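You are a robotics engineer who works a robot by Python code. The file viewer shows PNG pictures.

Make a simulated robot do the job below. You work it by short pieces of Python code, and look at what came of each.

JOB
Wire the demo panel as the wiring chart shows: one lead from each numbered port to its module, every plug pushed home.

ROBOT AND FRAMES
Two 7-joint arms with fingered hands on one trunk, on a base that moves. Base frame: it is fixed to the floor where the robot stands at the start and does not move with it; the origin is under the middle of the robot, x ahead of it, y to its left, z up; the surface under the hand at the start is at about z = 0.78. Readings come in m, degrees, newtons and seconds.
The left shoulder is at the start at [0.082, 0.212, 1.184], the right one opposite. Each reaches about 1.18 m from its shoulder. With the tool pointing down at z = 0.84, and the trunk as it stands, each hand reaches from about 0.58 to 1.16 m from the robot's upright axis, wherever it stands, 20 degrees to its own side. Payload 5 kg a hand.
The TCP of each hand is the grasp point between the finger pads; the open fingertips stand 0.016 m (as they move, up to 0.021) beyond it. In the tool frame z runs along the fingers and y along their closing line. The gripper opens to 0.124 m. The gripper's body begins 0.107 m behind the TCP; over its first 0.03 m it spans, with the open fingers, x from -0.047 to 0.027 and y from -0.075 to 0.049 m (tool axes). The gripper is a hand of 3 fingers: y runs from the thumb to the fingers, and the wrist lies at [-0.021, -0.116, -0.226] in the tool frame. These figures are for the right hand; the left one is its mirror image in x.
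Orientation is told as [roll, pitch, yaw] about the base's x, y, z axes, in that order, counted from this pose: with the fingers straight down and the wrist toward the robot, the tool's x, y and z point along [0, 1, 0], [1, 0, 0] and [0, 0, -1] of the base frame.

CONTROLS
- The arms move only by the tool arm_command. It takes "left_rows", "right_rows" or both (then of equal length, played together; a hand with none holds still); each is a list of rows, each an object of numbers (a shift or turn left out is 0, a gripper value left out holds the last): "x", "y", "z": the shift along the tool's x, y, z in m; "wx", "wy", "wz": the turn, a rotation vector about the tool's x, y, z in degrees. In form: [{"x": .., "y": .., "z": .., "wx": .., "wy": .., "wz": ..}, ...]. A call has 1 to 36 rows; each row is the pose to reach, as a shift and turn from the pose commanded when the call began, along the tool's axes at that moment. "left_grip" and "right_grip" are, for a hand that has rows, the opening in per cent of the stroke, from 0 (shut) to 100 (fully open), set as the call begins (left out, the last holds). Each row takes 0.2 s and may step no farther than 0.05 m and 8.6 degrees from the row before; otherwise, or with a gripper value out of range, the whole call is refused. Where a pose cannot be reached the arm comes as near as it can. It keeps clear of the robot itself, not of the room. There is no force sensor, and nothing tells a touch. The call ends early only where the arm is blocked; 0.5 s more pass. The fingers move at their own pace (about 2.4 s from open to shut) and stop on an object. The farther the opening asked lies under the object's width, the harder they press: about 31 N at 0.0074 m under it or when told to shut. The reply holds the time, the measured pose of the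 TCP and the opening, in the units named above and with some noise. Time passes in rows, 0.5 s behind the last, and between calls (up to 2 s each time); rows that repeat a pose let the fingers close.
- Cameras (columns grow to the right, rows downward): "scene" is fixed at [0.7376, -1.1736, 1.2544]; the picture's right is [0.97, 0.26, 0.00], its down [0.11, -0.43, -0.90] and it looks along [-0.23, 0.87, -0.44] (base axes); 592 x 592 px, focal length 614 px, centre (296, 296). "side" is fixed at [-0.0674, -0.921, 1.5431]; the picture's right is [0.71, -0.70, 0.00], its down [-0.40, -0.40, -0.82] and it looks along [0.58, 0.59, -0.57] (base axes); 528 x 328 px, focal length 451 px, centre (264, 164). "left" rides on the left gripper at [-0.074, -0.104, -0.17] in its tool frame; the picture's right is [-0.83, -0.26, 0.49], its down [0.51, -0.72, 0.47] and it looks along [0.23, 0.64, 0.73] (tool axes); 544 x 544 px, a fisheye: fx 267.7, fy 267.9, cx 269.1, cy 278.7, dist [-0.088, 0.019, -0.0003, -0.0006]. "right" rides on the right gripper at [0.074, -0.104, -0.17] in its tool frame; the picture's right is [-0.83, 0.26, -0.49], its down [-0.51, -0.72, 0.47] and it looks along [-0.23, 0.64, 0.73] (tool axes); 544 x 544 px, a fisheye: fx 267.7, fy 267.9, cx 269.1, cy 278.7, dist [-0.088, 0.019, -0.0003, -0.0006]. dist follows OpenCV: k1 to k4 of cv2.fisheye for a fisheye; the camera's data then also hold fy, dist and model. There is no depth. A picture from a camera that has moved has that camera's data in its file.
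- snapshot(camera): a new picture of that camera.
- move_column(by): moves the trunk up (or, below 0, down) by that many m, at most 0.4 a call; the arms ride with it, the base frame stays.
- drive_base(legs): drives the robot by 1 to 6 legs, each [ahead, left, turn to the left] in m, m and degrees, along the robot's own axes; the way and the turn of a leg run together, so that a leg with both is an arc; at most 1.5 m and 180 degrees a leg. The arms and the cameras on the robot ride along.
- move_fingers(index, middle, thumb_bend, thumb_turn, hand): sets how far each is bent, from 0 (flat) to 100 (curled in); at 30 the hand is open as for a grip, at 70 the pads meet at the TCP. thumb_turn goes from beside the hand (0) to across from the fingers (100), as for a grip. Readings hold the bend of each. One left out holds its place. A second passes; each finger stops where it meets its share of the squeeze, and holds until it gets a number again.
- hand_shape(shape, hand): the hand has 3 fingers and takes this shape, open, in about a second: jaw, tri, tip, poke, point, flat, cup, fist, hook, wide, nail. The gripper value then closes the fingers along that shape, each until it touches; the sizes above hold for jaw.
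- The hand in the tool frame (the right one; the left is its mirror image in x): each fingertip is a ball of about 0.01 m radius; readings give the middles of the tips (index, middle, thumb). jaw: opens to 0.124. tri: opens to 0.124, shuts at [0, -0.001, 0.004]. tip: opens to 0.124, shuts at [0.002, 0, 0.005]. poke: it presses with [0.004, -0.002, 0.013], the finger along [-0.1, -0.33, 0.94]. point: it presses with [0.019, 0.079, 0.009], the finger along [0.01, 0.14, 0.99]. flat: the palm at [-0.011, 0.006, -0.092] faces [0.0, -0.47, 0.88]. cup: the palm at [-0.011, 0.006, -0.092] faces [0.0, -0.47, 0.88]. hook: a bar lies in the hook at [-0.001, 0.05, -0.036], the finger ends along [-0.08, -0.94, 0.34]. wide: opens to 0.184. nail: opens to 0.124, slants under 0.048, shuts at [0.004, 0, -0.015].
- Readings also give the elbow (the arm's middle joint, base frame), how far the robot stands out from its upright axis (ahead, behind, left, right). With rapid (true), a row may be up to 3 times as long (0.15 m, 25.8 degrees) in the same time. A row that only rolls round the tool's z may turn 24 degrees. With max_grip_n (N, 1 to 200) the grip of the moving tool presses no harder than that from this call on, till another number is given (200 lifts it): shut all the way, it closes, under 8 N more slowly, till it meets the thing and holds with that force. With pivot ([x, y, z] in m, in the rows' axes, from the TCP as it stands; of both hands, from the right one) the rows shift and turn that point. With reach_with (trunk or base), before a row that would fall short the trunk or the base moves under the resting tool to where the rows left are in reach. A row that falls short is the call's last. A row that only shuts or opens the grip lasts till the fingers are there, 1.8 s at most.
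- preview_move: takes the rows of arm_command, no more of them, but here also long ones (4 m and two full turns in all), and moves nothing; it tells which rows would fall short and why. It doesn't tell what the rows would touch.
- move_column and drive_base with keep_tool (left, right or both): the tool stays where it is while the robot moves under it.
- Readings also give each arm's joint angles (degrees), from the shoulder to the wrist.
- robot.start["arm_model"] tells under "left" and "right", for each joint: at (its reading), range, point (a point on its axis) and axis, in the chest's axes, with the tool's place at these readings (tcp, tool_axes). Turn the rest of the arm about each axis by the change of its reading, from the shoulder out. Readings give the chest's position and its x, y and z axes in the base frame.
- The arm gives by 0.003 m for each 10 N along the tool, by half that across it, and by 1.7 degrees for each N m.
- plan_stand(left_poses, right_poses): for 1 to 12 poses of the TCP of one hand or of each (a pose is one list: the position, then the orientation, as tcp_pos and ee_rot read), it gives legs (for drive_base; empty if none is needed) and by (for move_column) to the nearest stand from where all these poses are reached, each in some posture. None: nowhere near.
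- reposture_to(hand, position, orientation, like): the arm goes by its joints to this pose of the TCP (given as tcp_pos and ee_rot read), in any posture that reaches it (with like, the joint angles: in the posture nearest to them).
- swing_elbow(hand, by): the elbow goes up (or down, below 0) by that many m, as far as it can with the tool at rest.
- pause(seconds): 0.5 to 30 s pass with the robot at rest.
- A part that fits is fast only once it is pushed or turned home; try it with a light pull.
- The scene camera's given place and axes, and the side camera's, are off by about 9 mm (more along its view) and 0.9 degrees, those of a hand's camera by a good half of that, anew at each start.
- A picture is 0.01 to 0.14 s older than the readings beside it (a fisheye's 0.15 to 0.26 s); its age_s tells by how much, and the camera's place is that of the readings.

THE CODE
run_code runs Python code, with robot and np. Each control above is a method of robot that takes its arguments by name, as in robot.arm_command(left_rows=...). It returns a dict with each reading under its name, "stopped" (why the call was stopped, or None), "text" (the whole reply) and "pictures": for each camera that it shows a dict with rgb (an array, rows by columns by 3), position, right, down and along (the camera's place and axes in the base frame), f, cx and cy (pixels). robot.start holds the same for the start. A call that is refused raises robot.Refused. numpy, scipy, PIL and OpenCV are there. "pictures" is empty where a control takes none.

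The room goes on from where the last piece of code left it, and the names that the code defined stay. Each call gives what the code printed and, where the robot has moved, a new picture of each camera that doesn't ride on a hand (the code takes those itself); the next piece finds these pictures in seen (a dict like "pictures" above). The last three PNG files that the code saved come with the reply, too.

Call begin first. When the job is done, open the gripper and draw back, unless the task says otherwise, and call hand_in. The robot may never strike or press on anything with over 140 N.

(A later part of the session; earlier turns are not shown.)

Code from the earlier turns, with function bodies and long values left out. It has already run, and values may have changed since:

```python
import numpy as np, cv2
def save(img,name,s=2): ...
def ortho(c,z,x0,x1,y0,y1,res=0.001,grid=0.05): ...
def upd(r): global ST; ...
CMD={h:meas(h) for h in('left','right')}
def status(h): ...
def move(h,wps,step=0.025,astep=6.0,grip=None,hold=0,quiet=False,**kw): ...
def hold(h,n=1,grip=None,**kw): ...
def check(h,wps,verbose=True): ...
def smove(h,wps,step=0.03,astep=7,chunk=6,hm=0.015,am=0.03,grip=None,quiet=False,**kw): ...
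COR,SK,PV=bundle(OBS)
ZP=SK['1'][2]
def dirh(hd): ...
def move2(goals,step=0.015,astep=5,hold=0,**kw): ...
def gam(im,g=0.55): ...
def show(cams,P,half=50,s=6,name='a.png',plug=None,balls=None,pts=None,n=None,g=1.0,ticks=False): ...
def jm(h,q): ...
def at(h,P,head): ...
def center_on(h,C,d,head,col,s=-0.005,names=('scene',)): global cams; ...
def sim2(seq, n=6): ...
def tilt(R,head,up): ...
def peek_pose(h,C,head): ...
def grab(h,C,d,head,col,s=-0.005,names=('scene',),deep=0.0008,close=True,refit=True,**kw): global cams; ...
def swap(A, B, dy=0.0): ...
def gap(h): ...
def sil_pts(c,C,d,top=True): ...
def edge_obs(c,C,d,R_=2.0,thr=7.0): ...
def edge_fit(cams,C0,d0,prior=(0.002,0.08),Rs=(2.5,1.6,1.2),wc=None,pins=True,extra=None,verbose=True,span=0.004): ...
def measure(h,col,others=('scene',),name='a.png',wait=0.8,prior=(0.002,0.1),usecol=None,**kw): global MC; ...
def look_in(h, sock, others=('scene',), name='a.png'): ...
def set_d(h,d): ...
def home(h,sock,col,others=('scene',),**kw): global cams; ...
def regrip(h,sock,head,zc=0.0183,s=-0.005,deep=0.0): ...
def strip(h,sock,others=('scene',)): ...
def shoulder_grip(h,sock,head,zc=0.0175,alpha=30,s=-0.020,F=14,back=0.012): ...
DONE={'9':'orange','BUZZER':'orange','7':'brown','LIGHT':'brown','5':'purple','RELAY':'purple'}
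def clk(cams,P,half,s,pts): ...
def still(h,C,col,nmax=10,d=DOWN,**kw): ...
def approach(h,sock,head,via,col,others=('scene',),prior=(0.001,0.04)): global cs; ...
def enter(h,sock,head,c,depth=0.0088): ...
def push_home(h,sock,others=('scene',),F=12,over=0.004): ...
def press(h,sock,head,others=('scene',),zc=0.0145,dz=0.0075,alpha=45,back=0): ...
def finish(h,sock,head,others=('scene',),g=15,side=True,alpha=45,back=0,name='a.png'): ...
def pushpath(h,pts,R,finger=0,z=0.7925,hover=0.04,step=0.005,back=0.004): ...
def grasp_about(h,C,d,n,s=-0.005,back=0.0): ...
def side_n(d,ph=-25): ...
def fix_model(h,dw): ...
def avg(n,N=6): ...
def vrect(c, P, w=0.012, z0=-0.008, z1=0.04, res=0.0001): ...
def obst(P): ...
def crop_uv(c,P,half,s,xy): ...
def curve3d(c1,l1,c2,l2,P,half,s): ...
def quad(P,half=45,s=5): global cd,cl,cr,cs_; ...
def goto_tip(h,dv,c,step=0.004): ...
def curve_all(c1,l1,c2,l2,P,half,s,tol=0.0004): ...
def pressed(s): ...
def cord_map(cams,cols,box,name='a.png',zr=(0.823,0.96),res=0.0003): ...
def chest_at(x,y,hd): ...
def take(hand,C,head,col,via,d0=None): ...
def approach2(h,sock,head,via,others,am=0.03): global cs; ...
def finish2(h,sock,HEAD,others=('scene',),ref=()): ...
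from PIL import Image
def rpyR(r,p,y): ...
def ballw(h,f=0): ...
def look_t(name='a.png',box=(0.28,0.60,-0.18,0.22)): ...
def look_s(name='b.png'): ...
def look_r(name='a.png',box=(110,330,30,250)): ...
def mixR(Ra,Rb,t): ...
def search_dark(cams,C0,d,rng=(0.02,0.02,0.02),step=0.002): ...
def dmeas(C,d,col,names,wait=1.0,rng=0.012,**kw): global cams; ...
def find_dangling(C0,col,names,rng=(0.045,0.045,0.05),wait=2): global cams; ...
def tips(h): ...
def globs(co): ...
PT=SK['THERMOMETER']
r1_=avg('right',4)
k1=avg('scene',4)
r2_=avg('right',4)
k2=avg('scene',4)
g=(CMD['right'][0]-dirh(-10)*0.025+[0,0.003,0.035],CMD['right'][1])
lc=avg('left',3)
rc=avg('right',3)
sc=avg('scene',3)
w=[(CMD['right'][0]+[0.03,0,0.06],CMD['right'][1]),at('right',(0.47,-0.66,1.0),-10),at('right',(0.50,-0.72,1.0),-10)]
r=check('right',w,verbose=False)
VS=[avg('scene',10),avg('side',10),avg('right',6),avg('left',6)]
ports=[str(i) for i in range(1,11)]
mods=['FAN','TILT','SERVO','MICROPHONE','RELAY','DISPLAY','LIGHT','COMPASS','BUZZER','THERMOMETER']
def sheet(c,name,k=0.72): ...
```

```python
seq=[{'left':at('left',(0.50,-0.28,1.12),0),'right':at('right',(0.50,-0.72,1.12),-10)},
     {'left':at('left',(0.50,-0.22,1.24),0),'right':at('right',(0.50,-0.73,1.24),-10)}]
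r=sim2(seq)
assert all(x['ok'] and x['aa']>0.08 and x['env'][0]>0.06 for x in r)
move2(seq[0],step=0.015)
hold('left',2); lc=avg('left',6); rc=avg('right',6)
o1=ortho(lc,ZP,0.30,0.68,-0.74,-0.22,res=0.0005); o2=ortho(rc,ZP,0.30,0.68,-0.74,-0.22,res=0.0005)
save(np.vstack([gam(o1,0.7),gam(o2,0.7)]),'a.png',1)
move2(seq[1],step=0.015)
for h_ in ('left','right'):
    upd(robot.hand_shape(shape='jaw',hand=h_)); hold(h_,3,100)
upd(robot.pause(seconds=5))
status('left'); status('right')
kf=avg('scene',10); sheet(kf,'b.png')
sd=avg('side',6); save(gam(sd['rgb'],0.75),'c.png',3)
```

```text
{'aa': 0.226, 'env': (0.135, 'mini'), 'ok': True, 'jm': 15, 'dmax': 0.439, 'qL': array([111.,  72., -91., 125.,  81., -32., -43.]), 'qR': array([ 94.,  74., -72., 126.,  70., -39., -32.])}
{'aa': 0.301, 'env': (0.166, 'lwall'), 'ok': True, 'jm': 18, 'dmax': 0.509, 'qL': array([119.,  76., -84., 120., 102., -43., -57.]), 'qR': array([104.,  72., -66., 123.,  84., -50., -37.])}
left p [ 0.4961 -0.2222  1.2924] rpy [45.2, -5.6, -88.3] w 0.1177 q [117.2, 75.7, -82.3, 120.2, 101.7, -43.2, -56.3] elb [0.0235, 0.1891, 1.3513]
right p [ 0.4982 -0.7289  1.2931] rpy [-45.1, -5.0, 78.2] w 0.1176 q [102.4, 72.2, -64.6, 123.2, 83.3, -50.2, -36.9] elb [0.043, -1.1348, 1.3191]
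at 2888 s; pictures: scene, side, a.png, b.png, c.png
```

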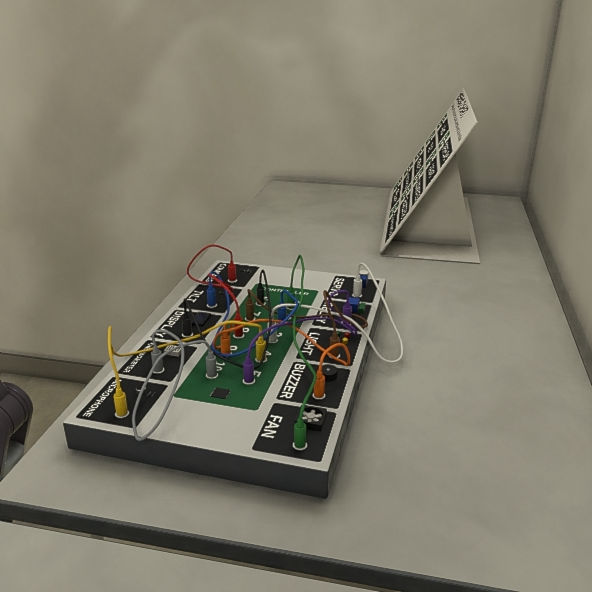

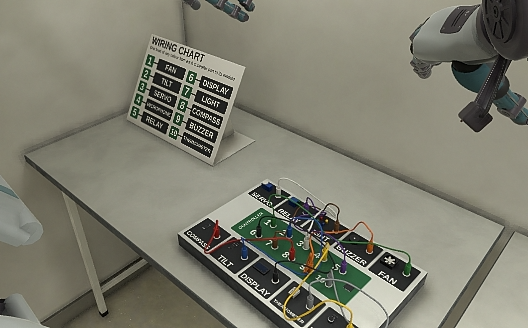

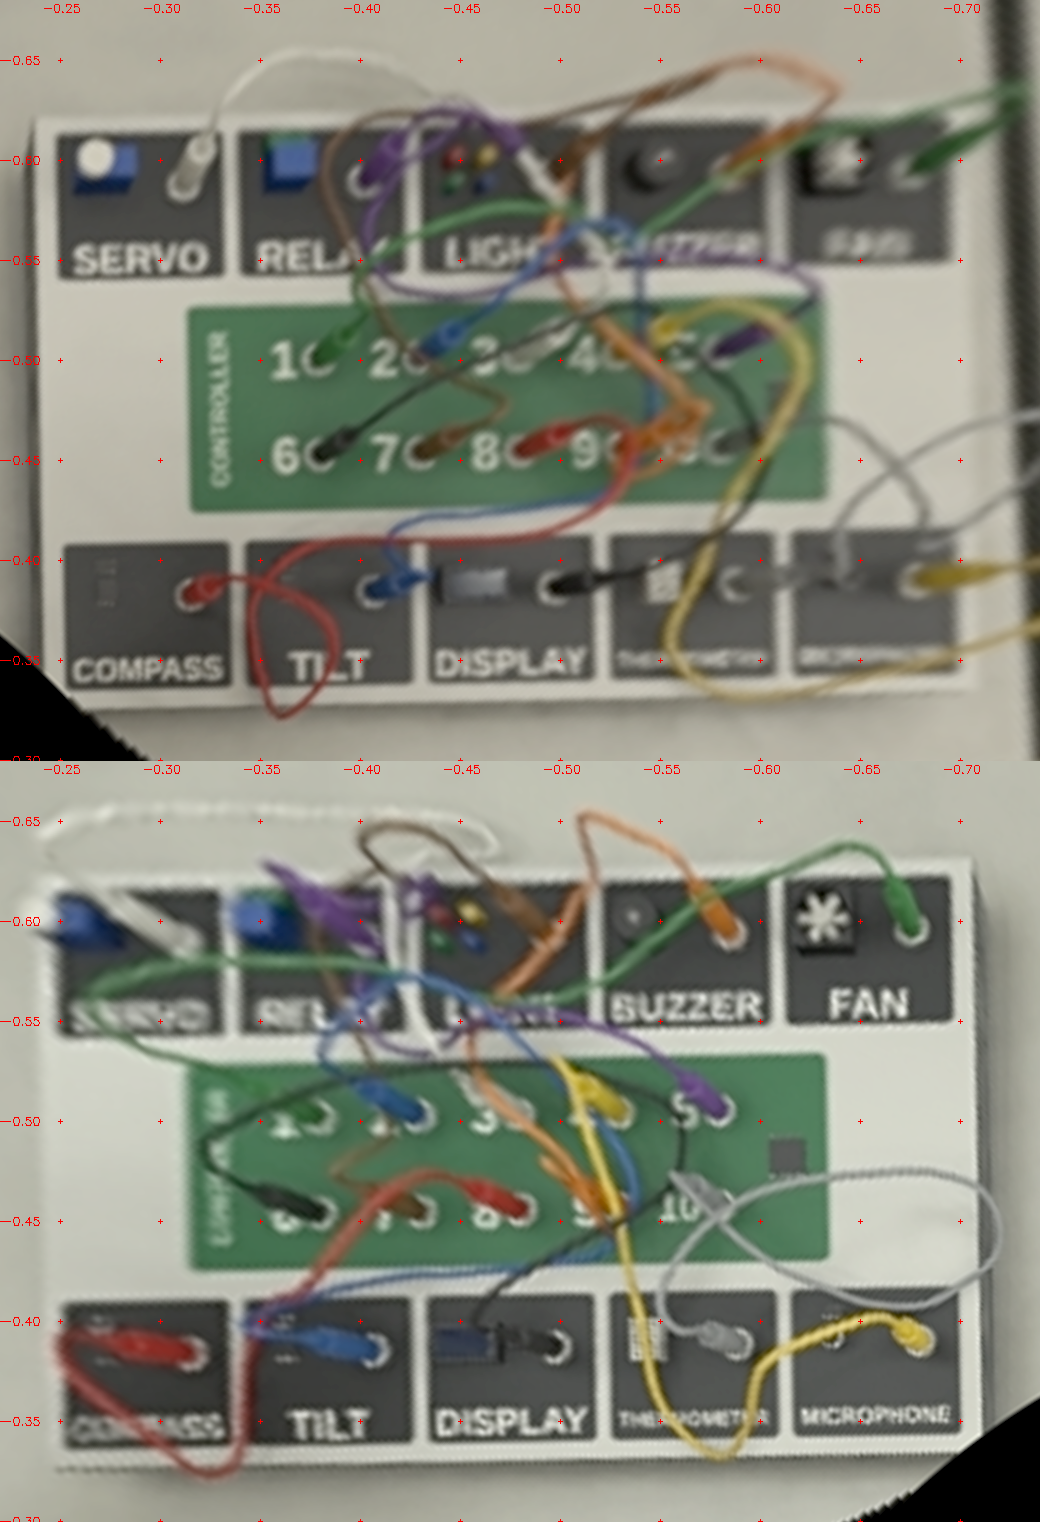

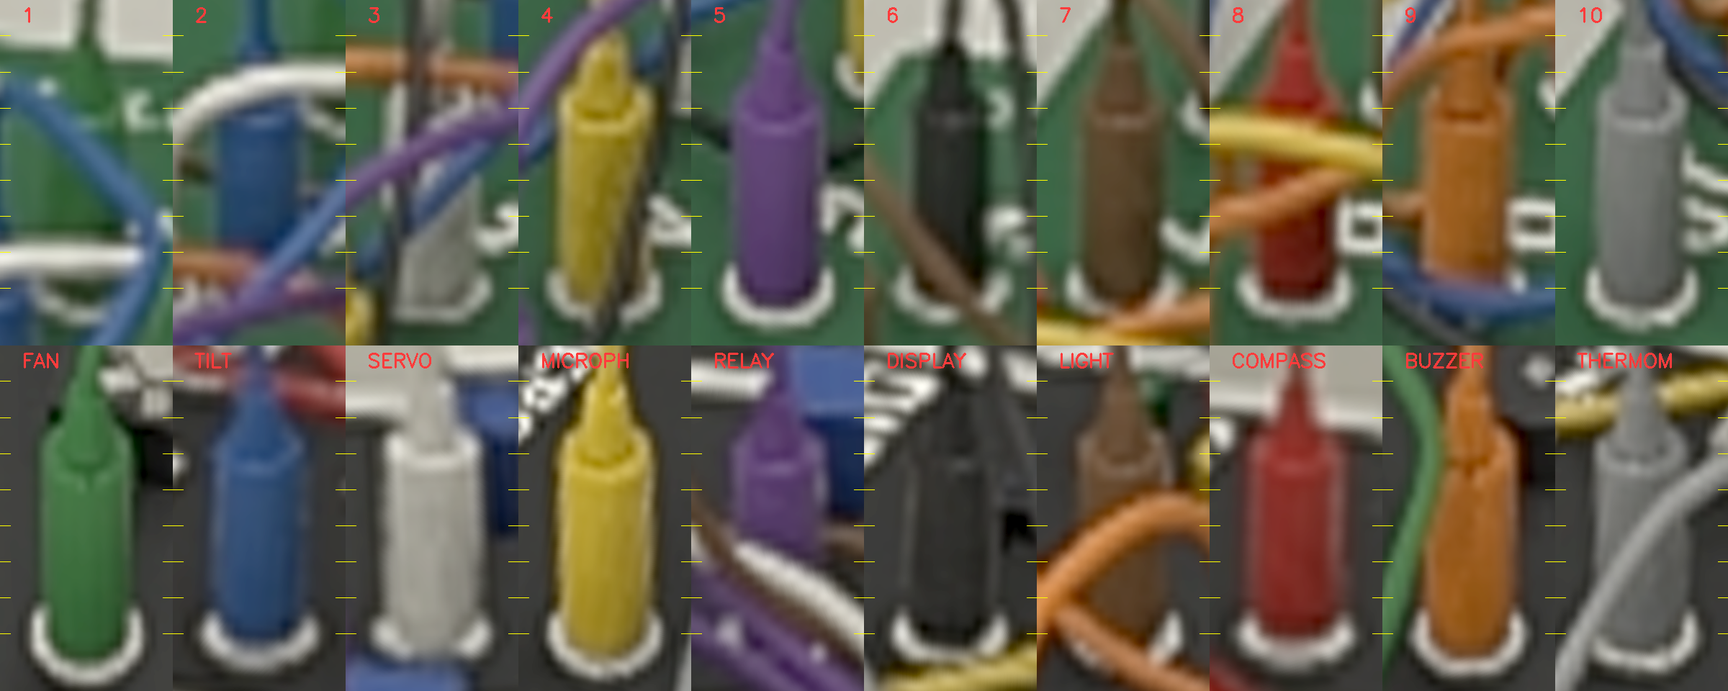

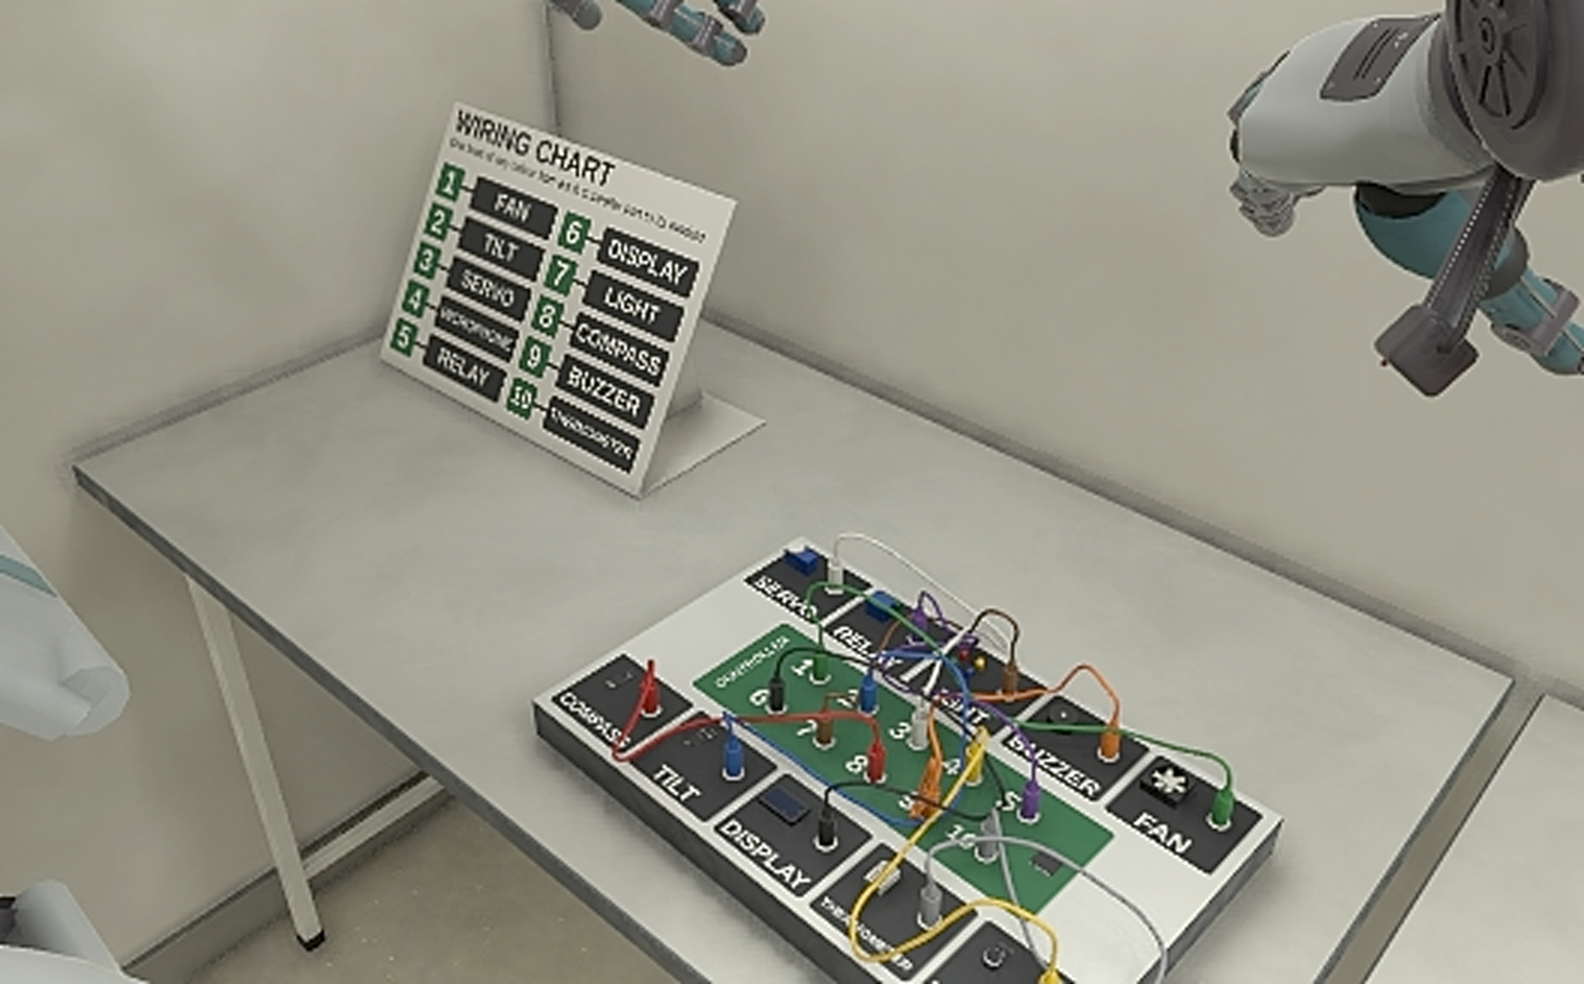

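Request:
hand_in()

```text
Handed in.
```

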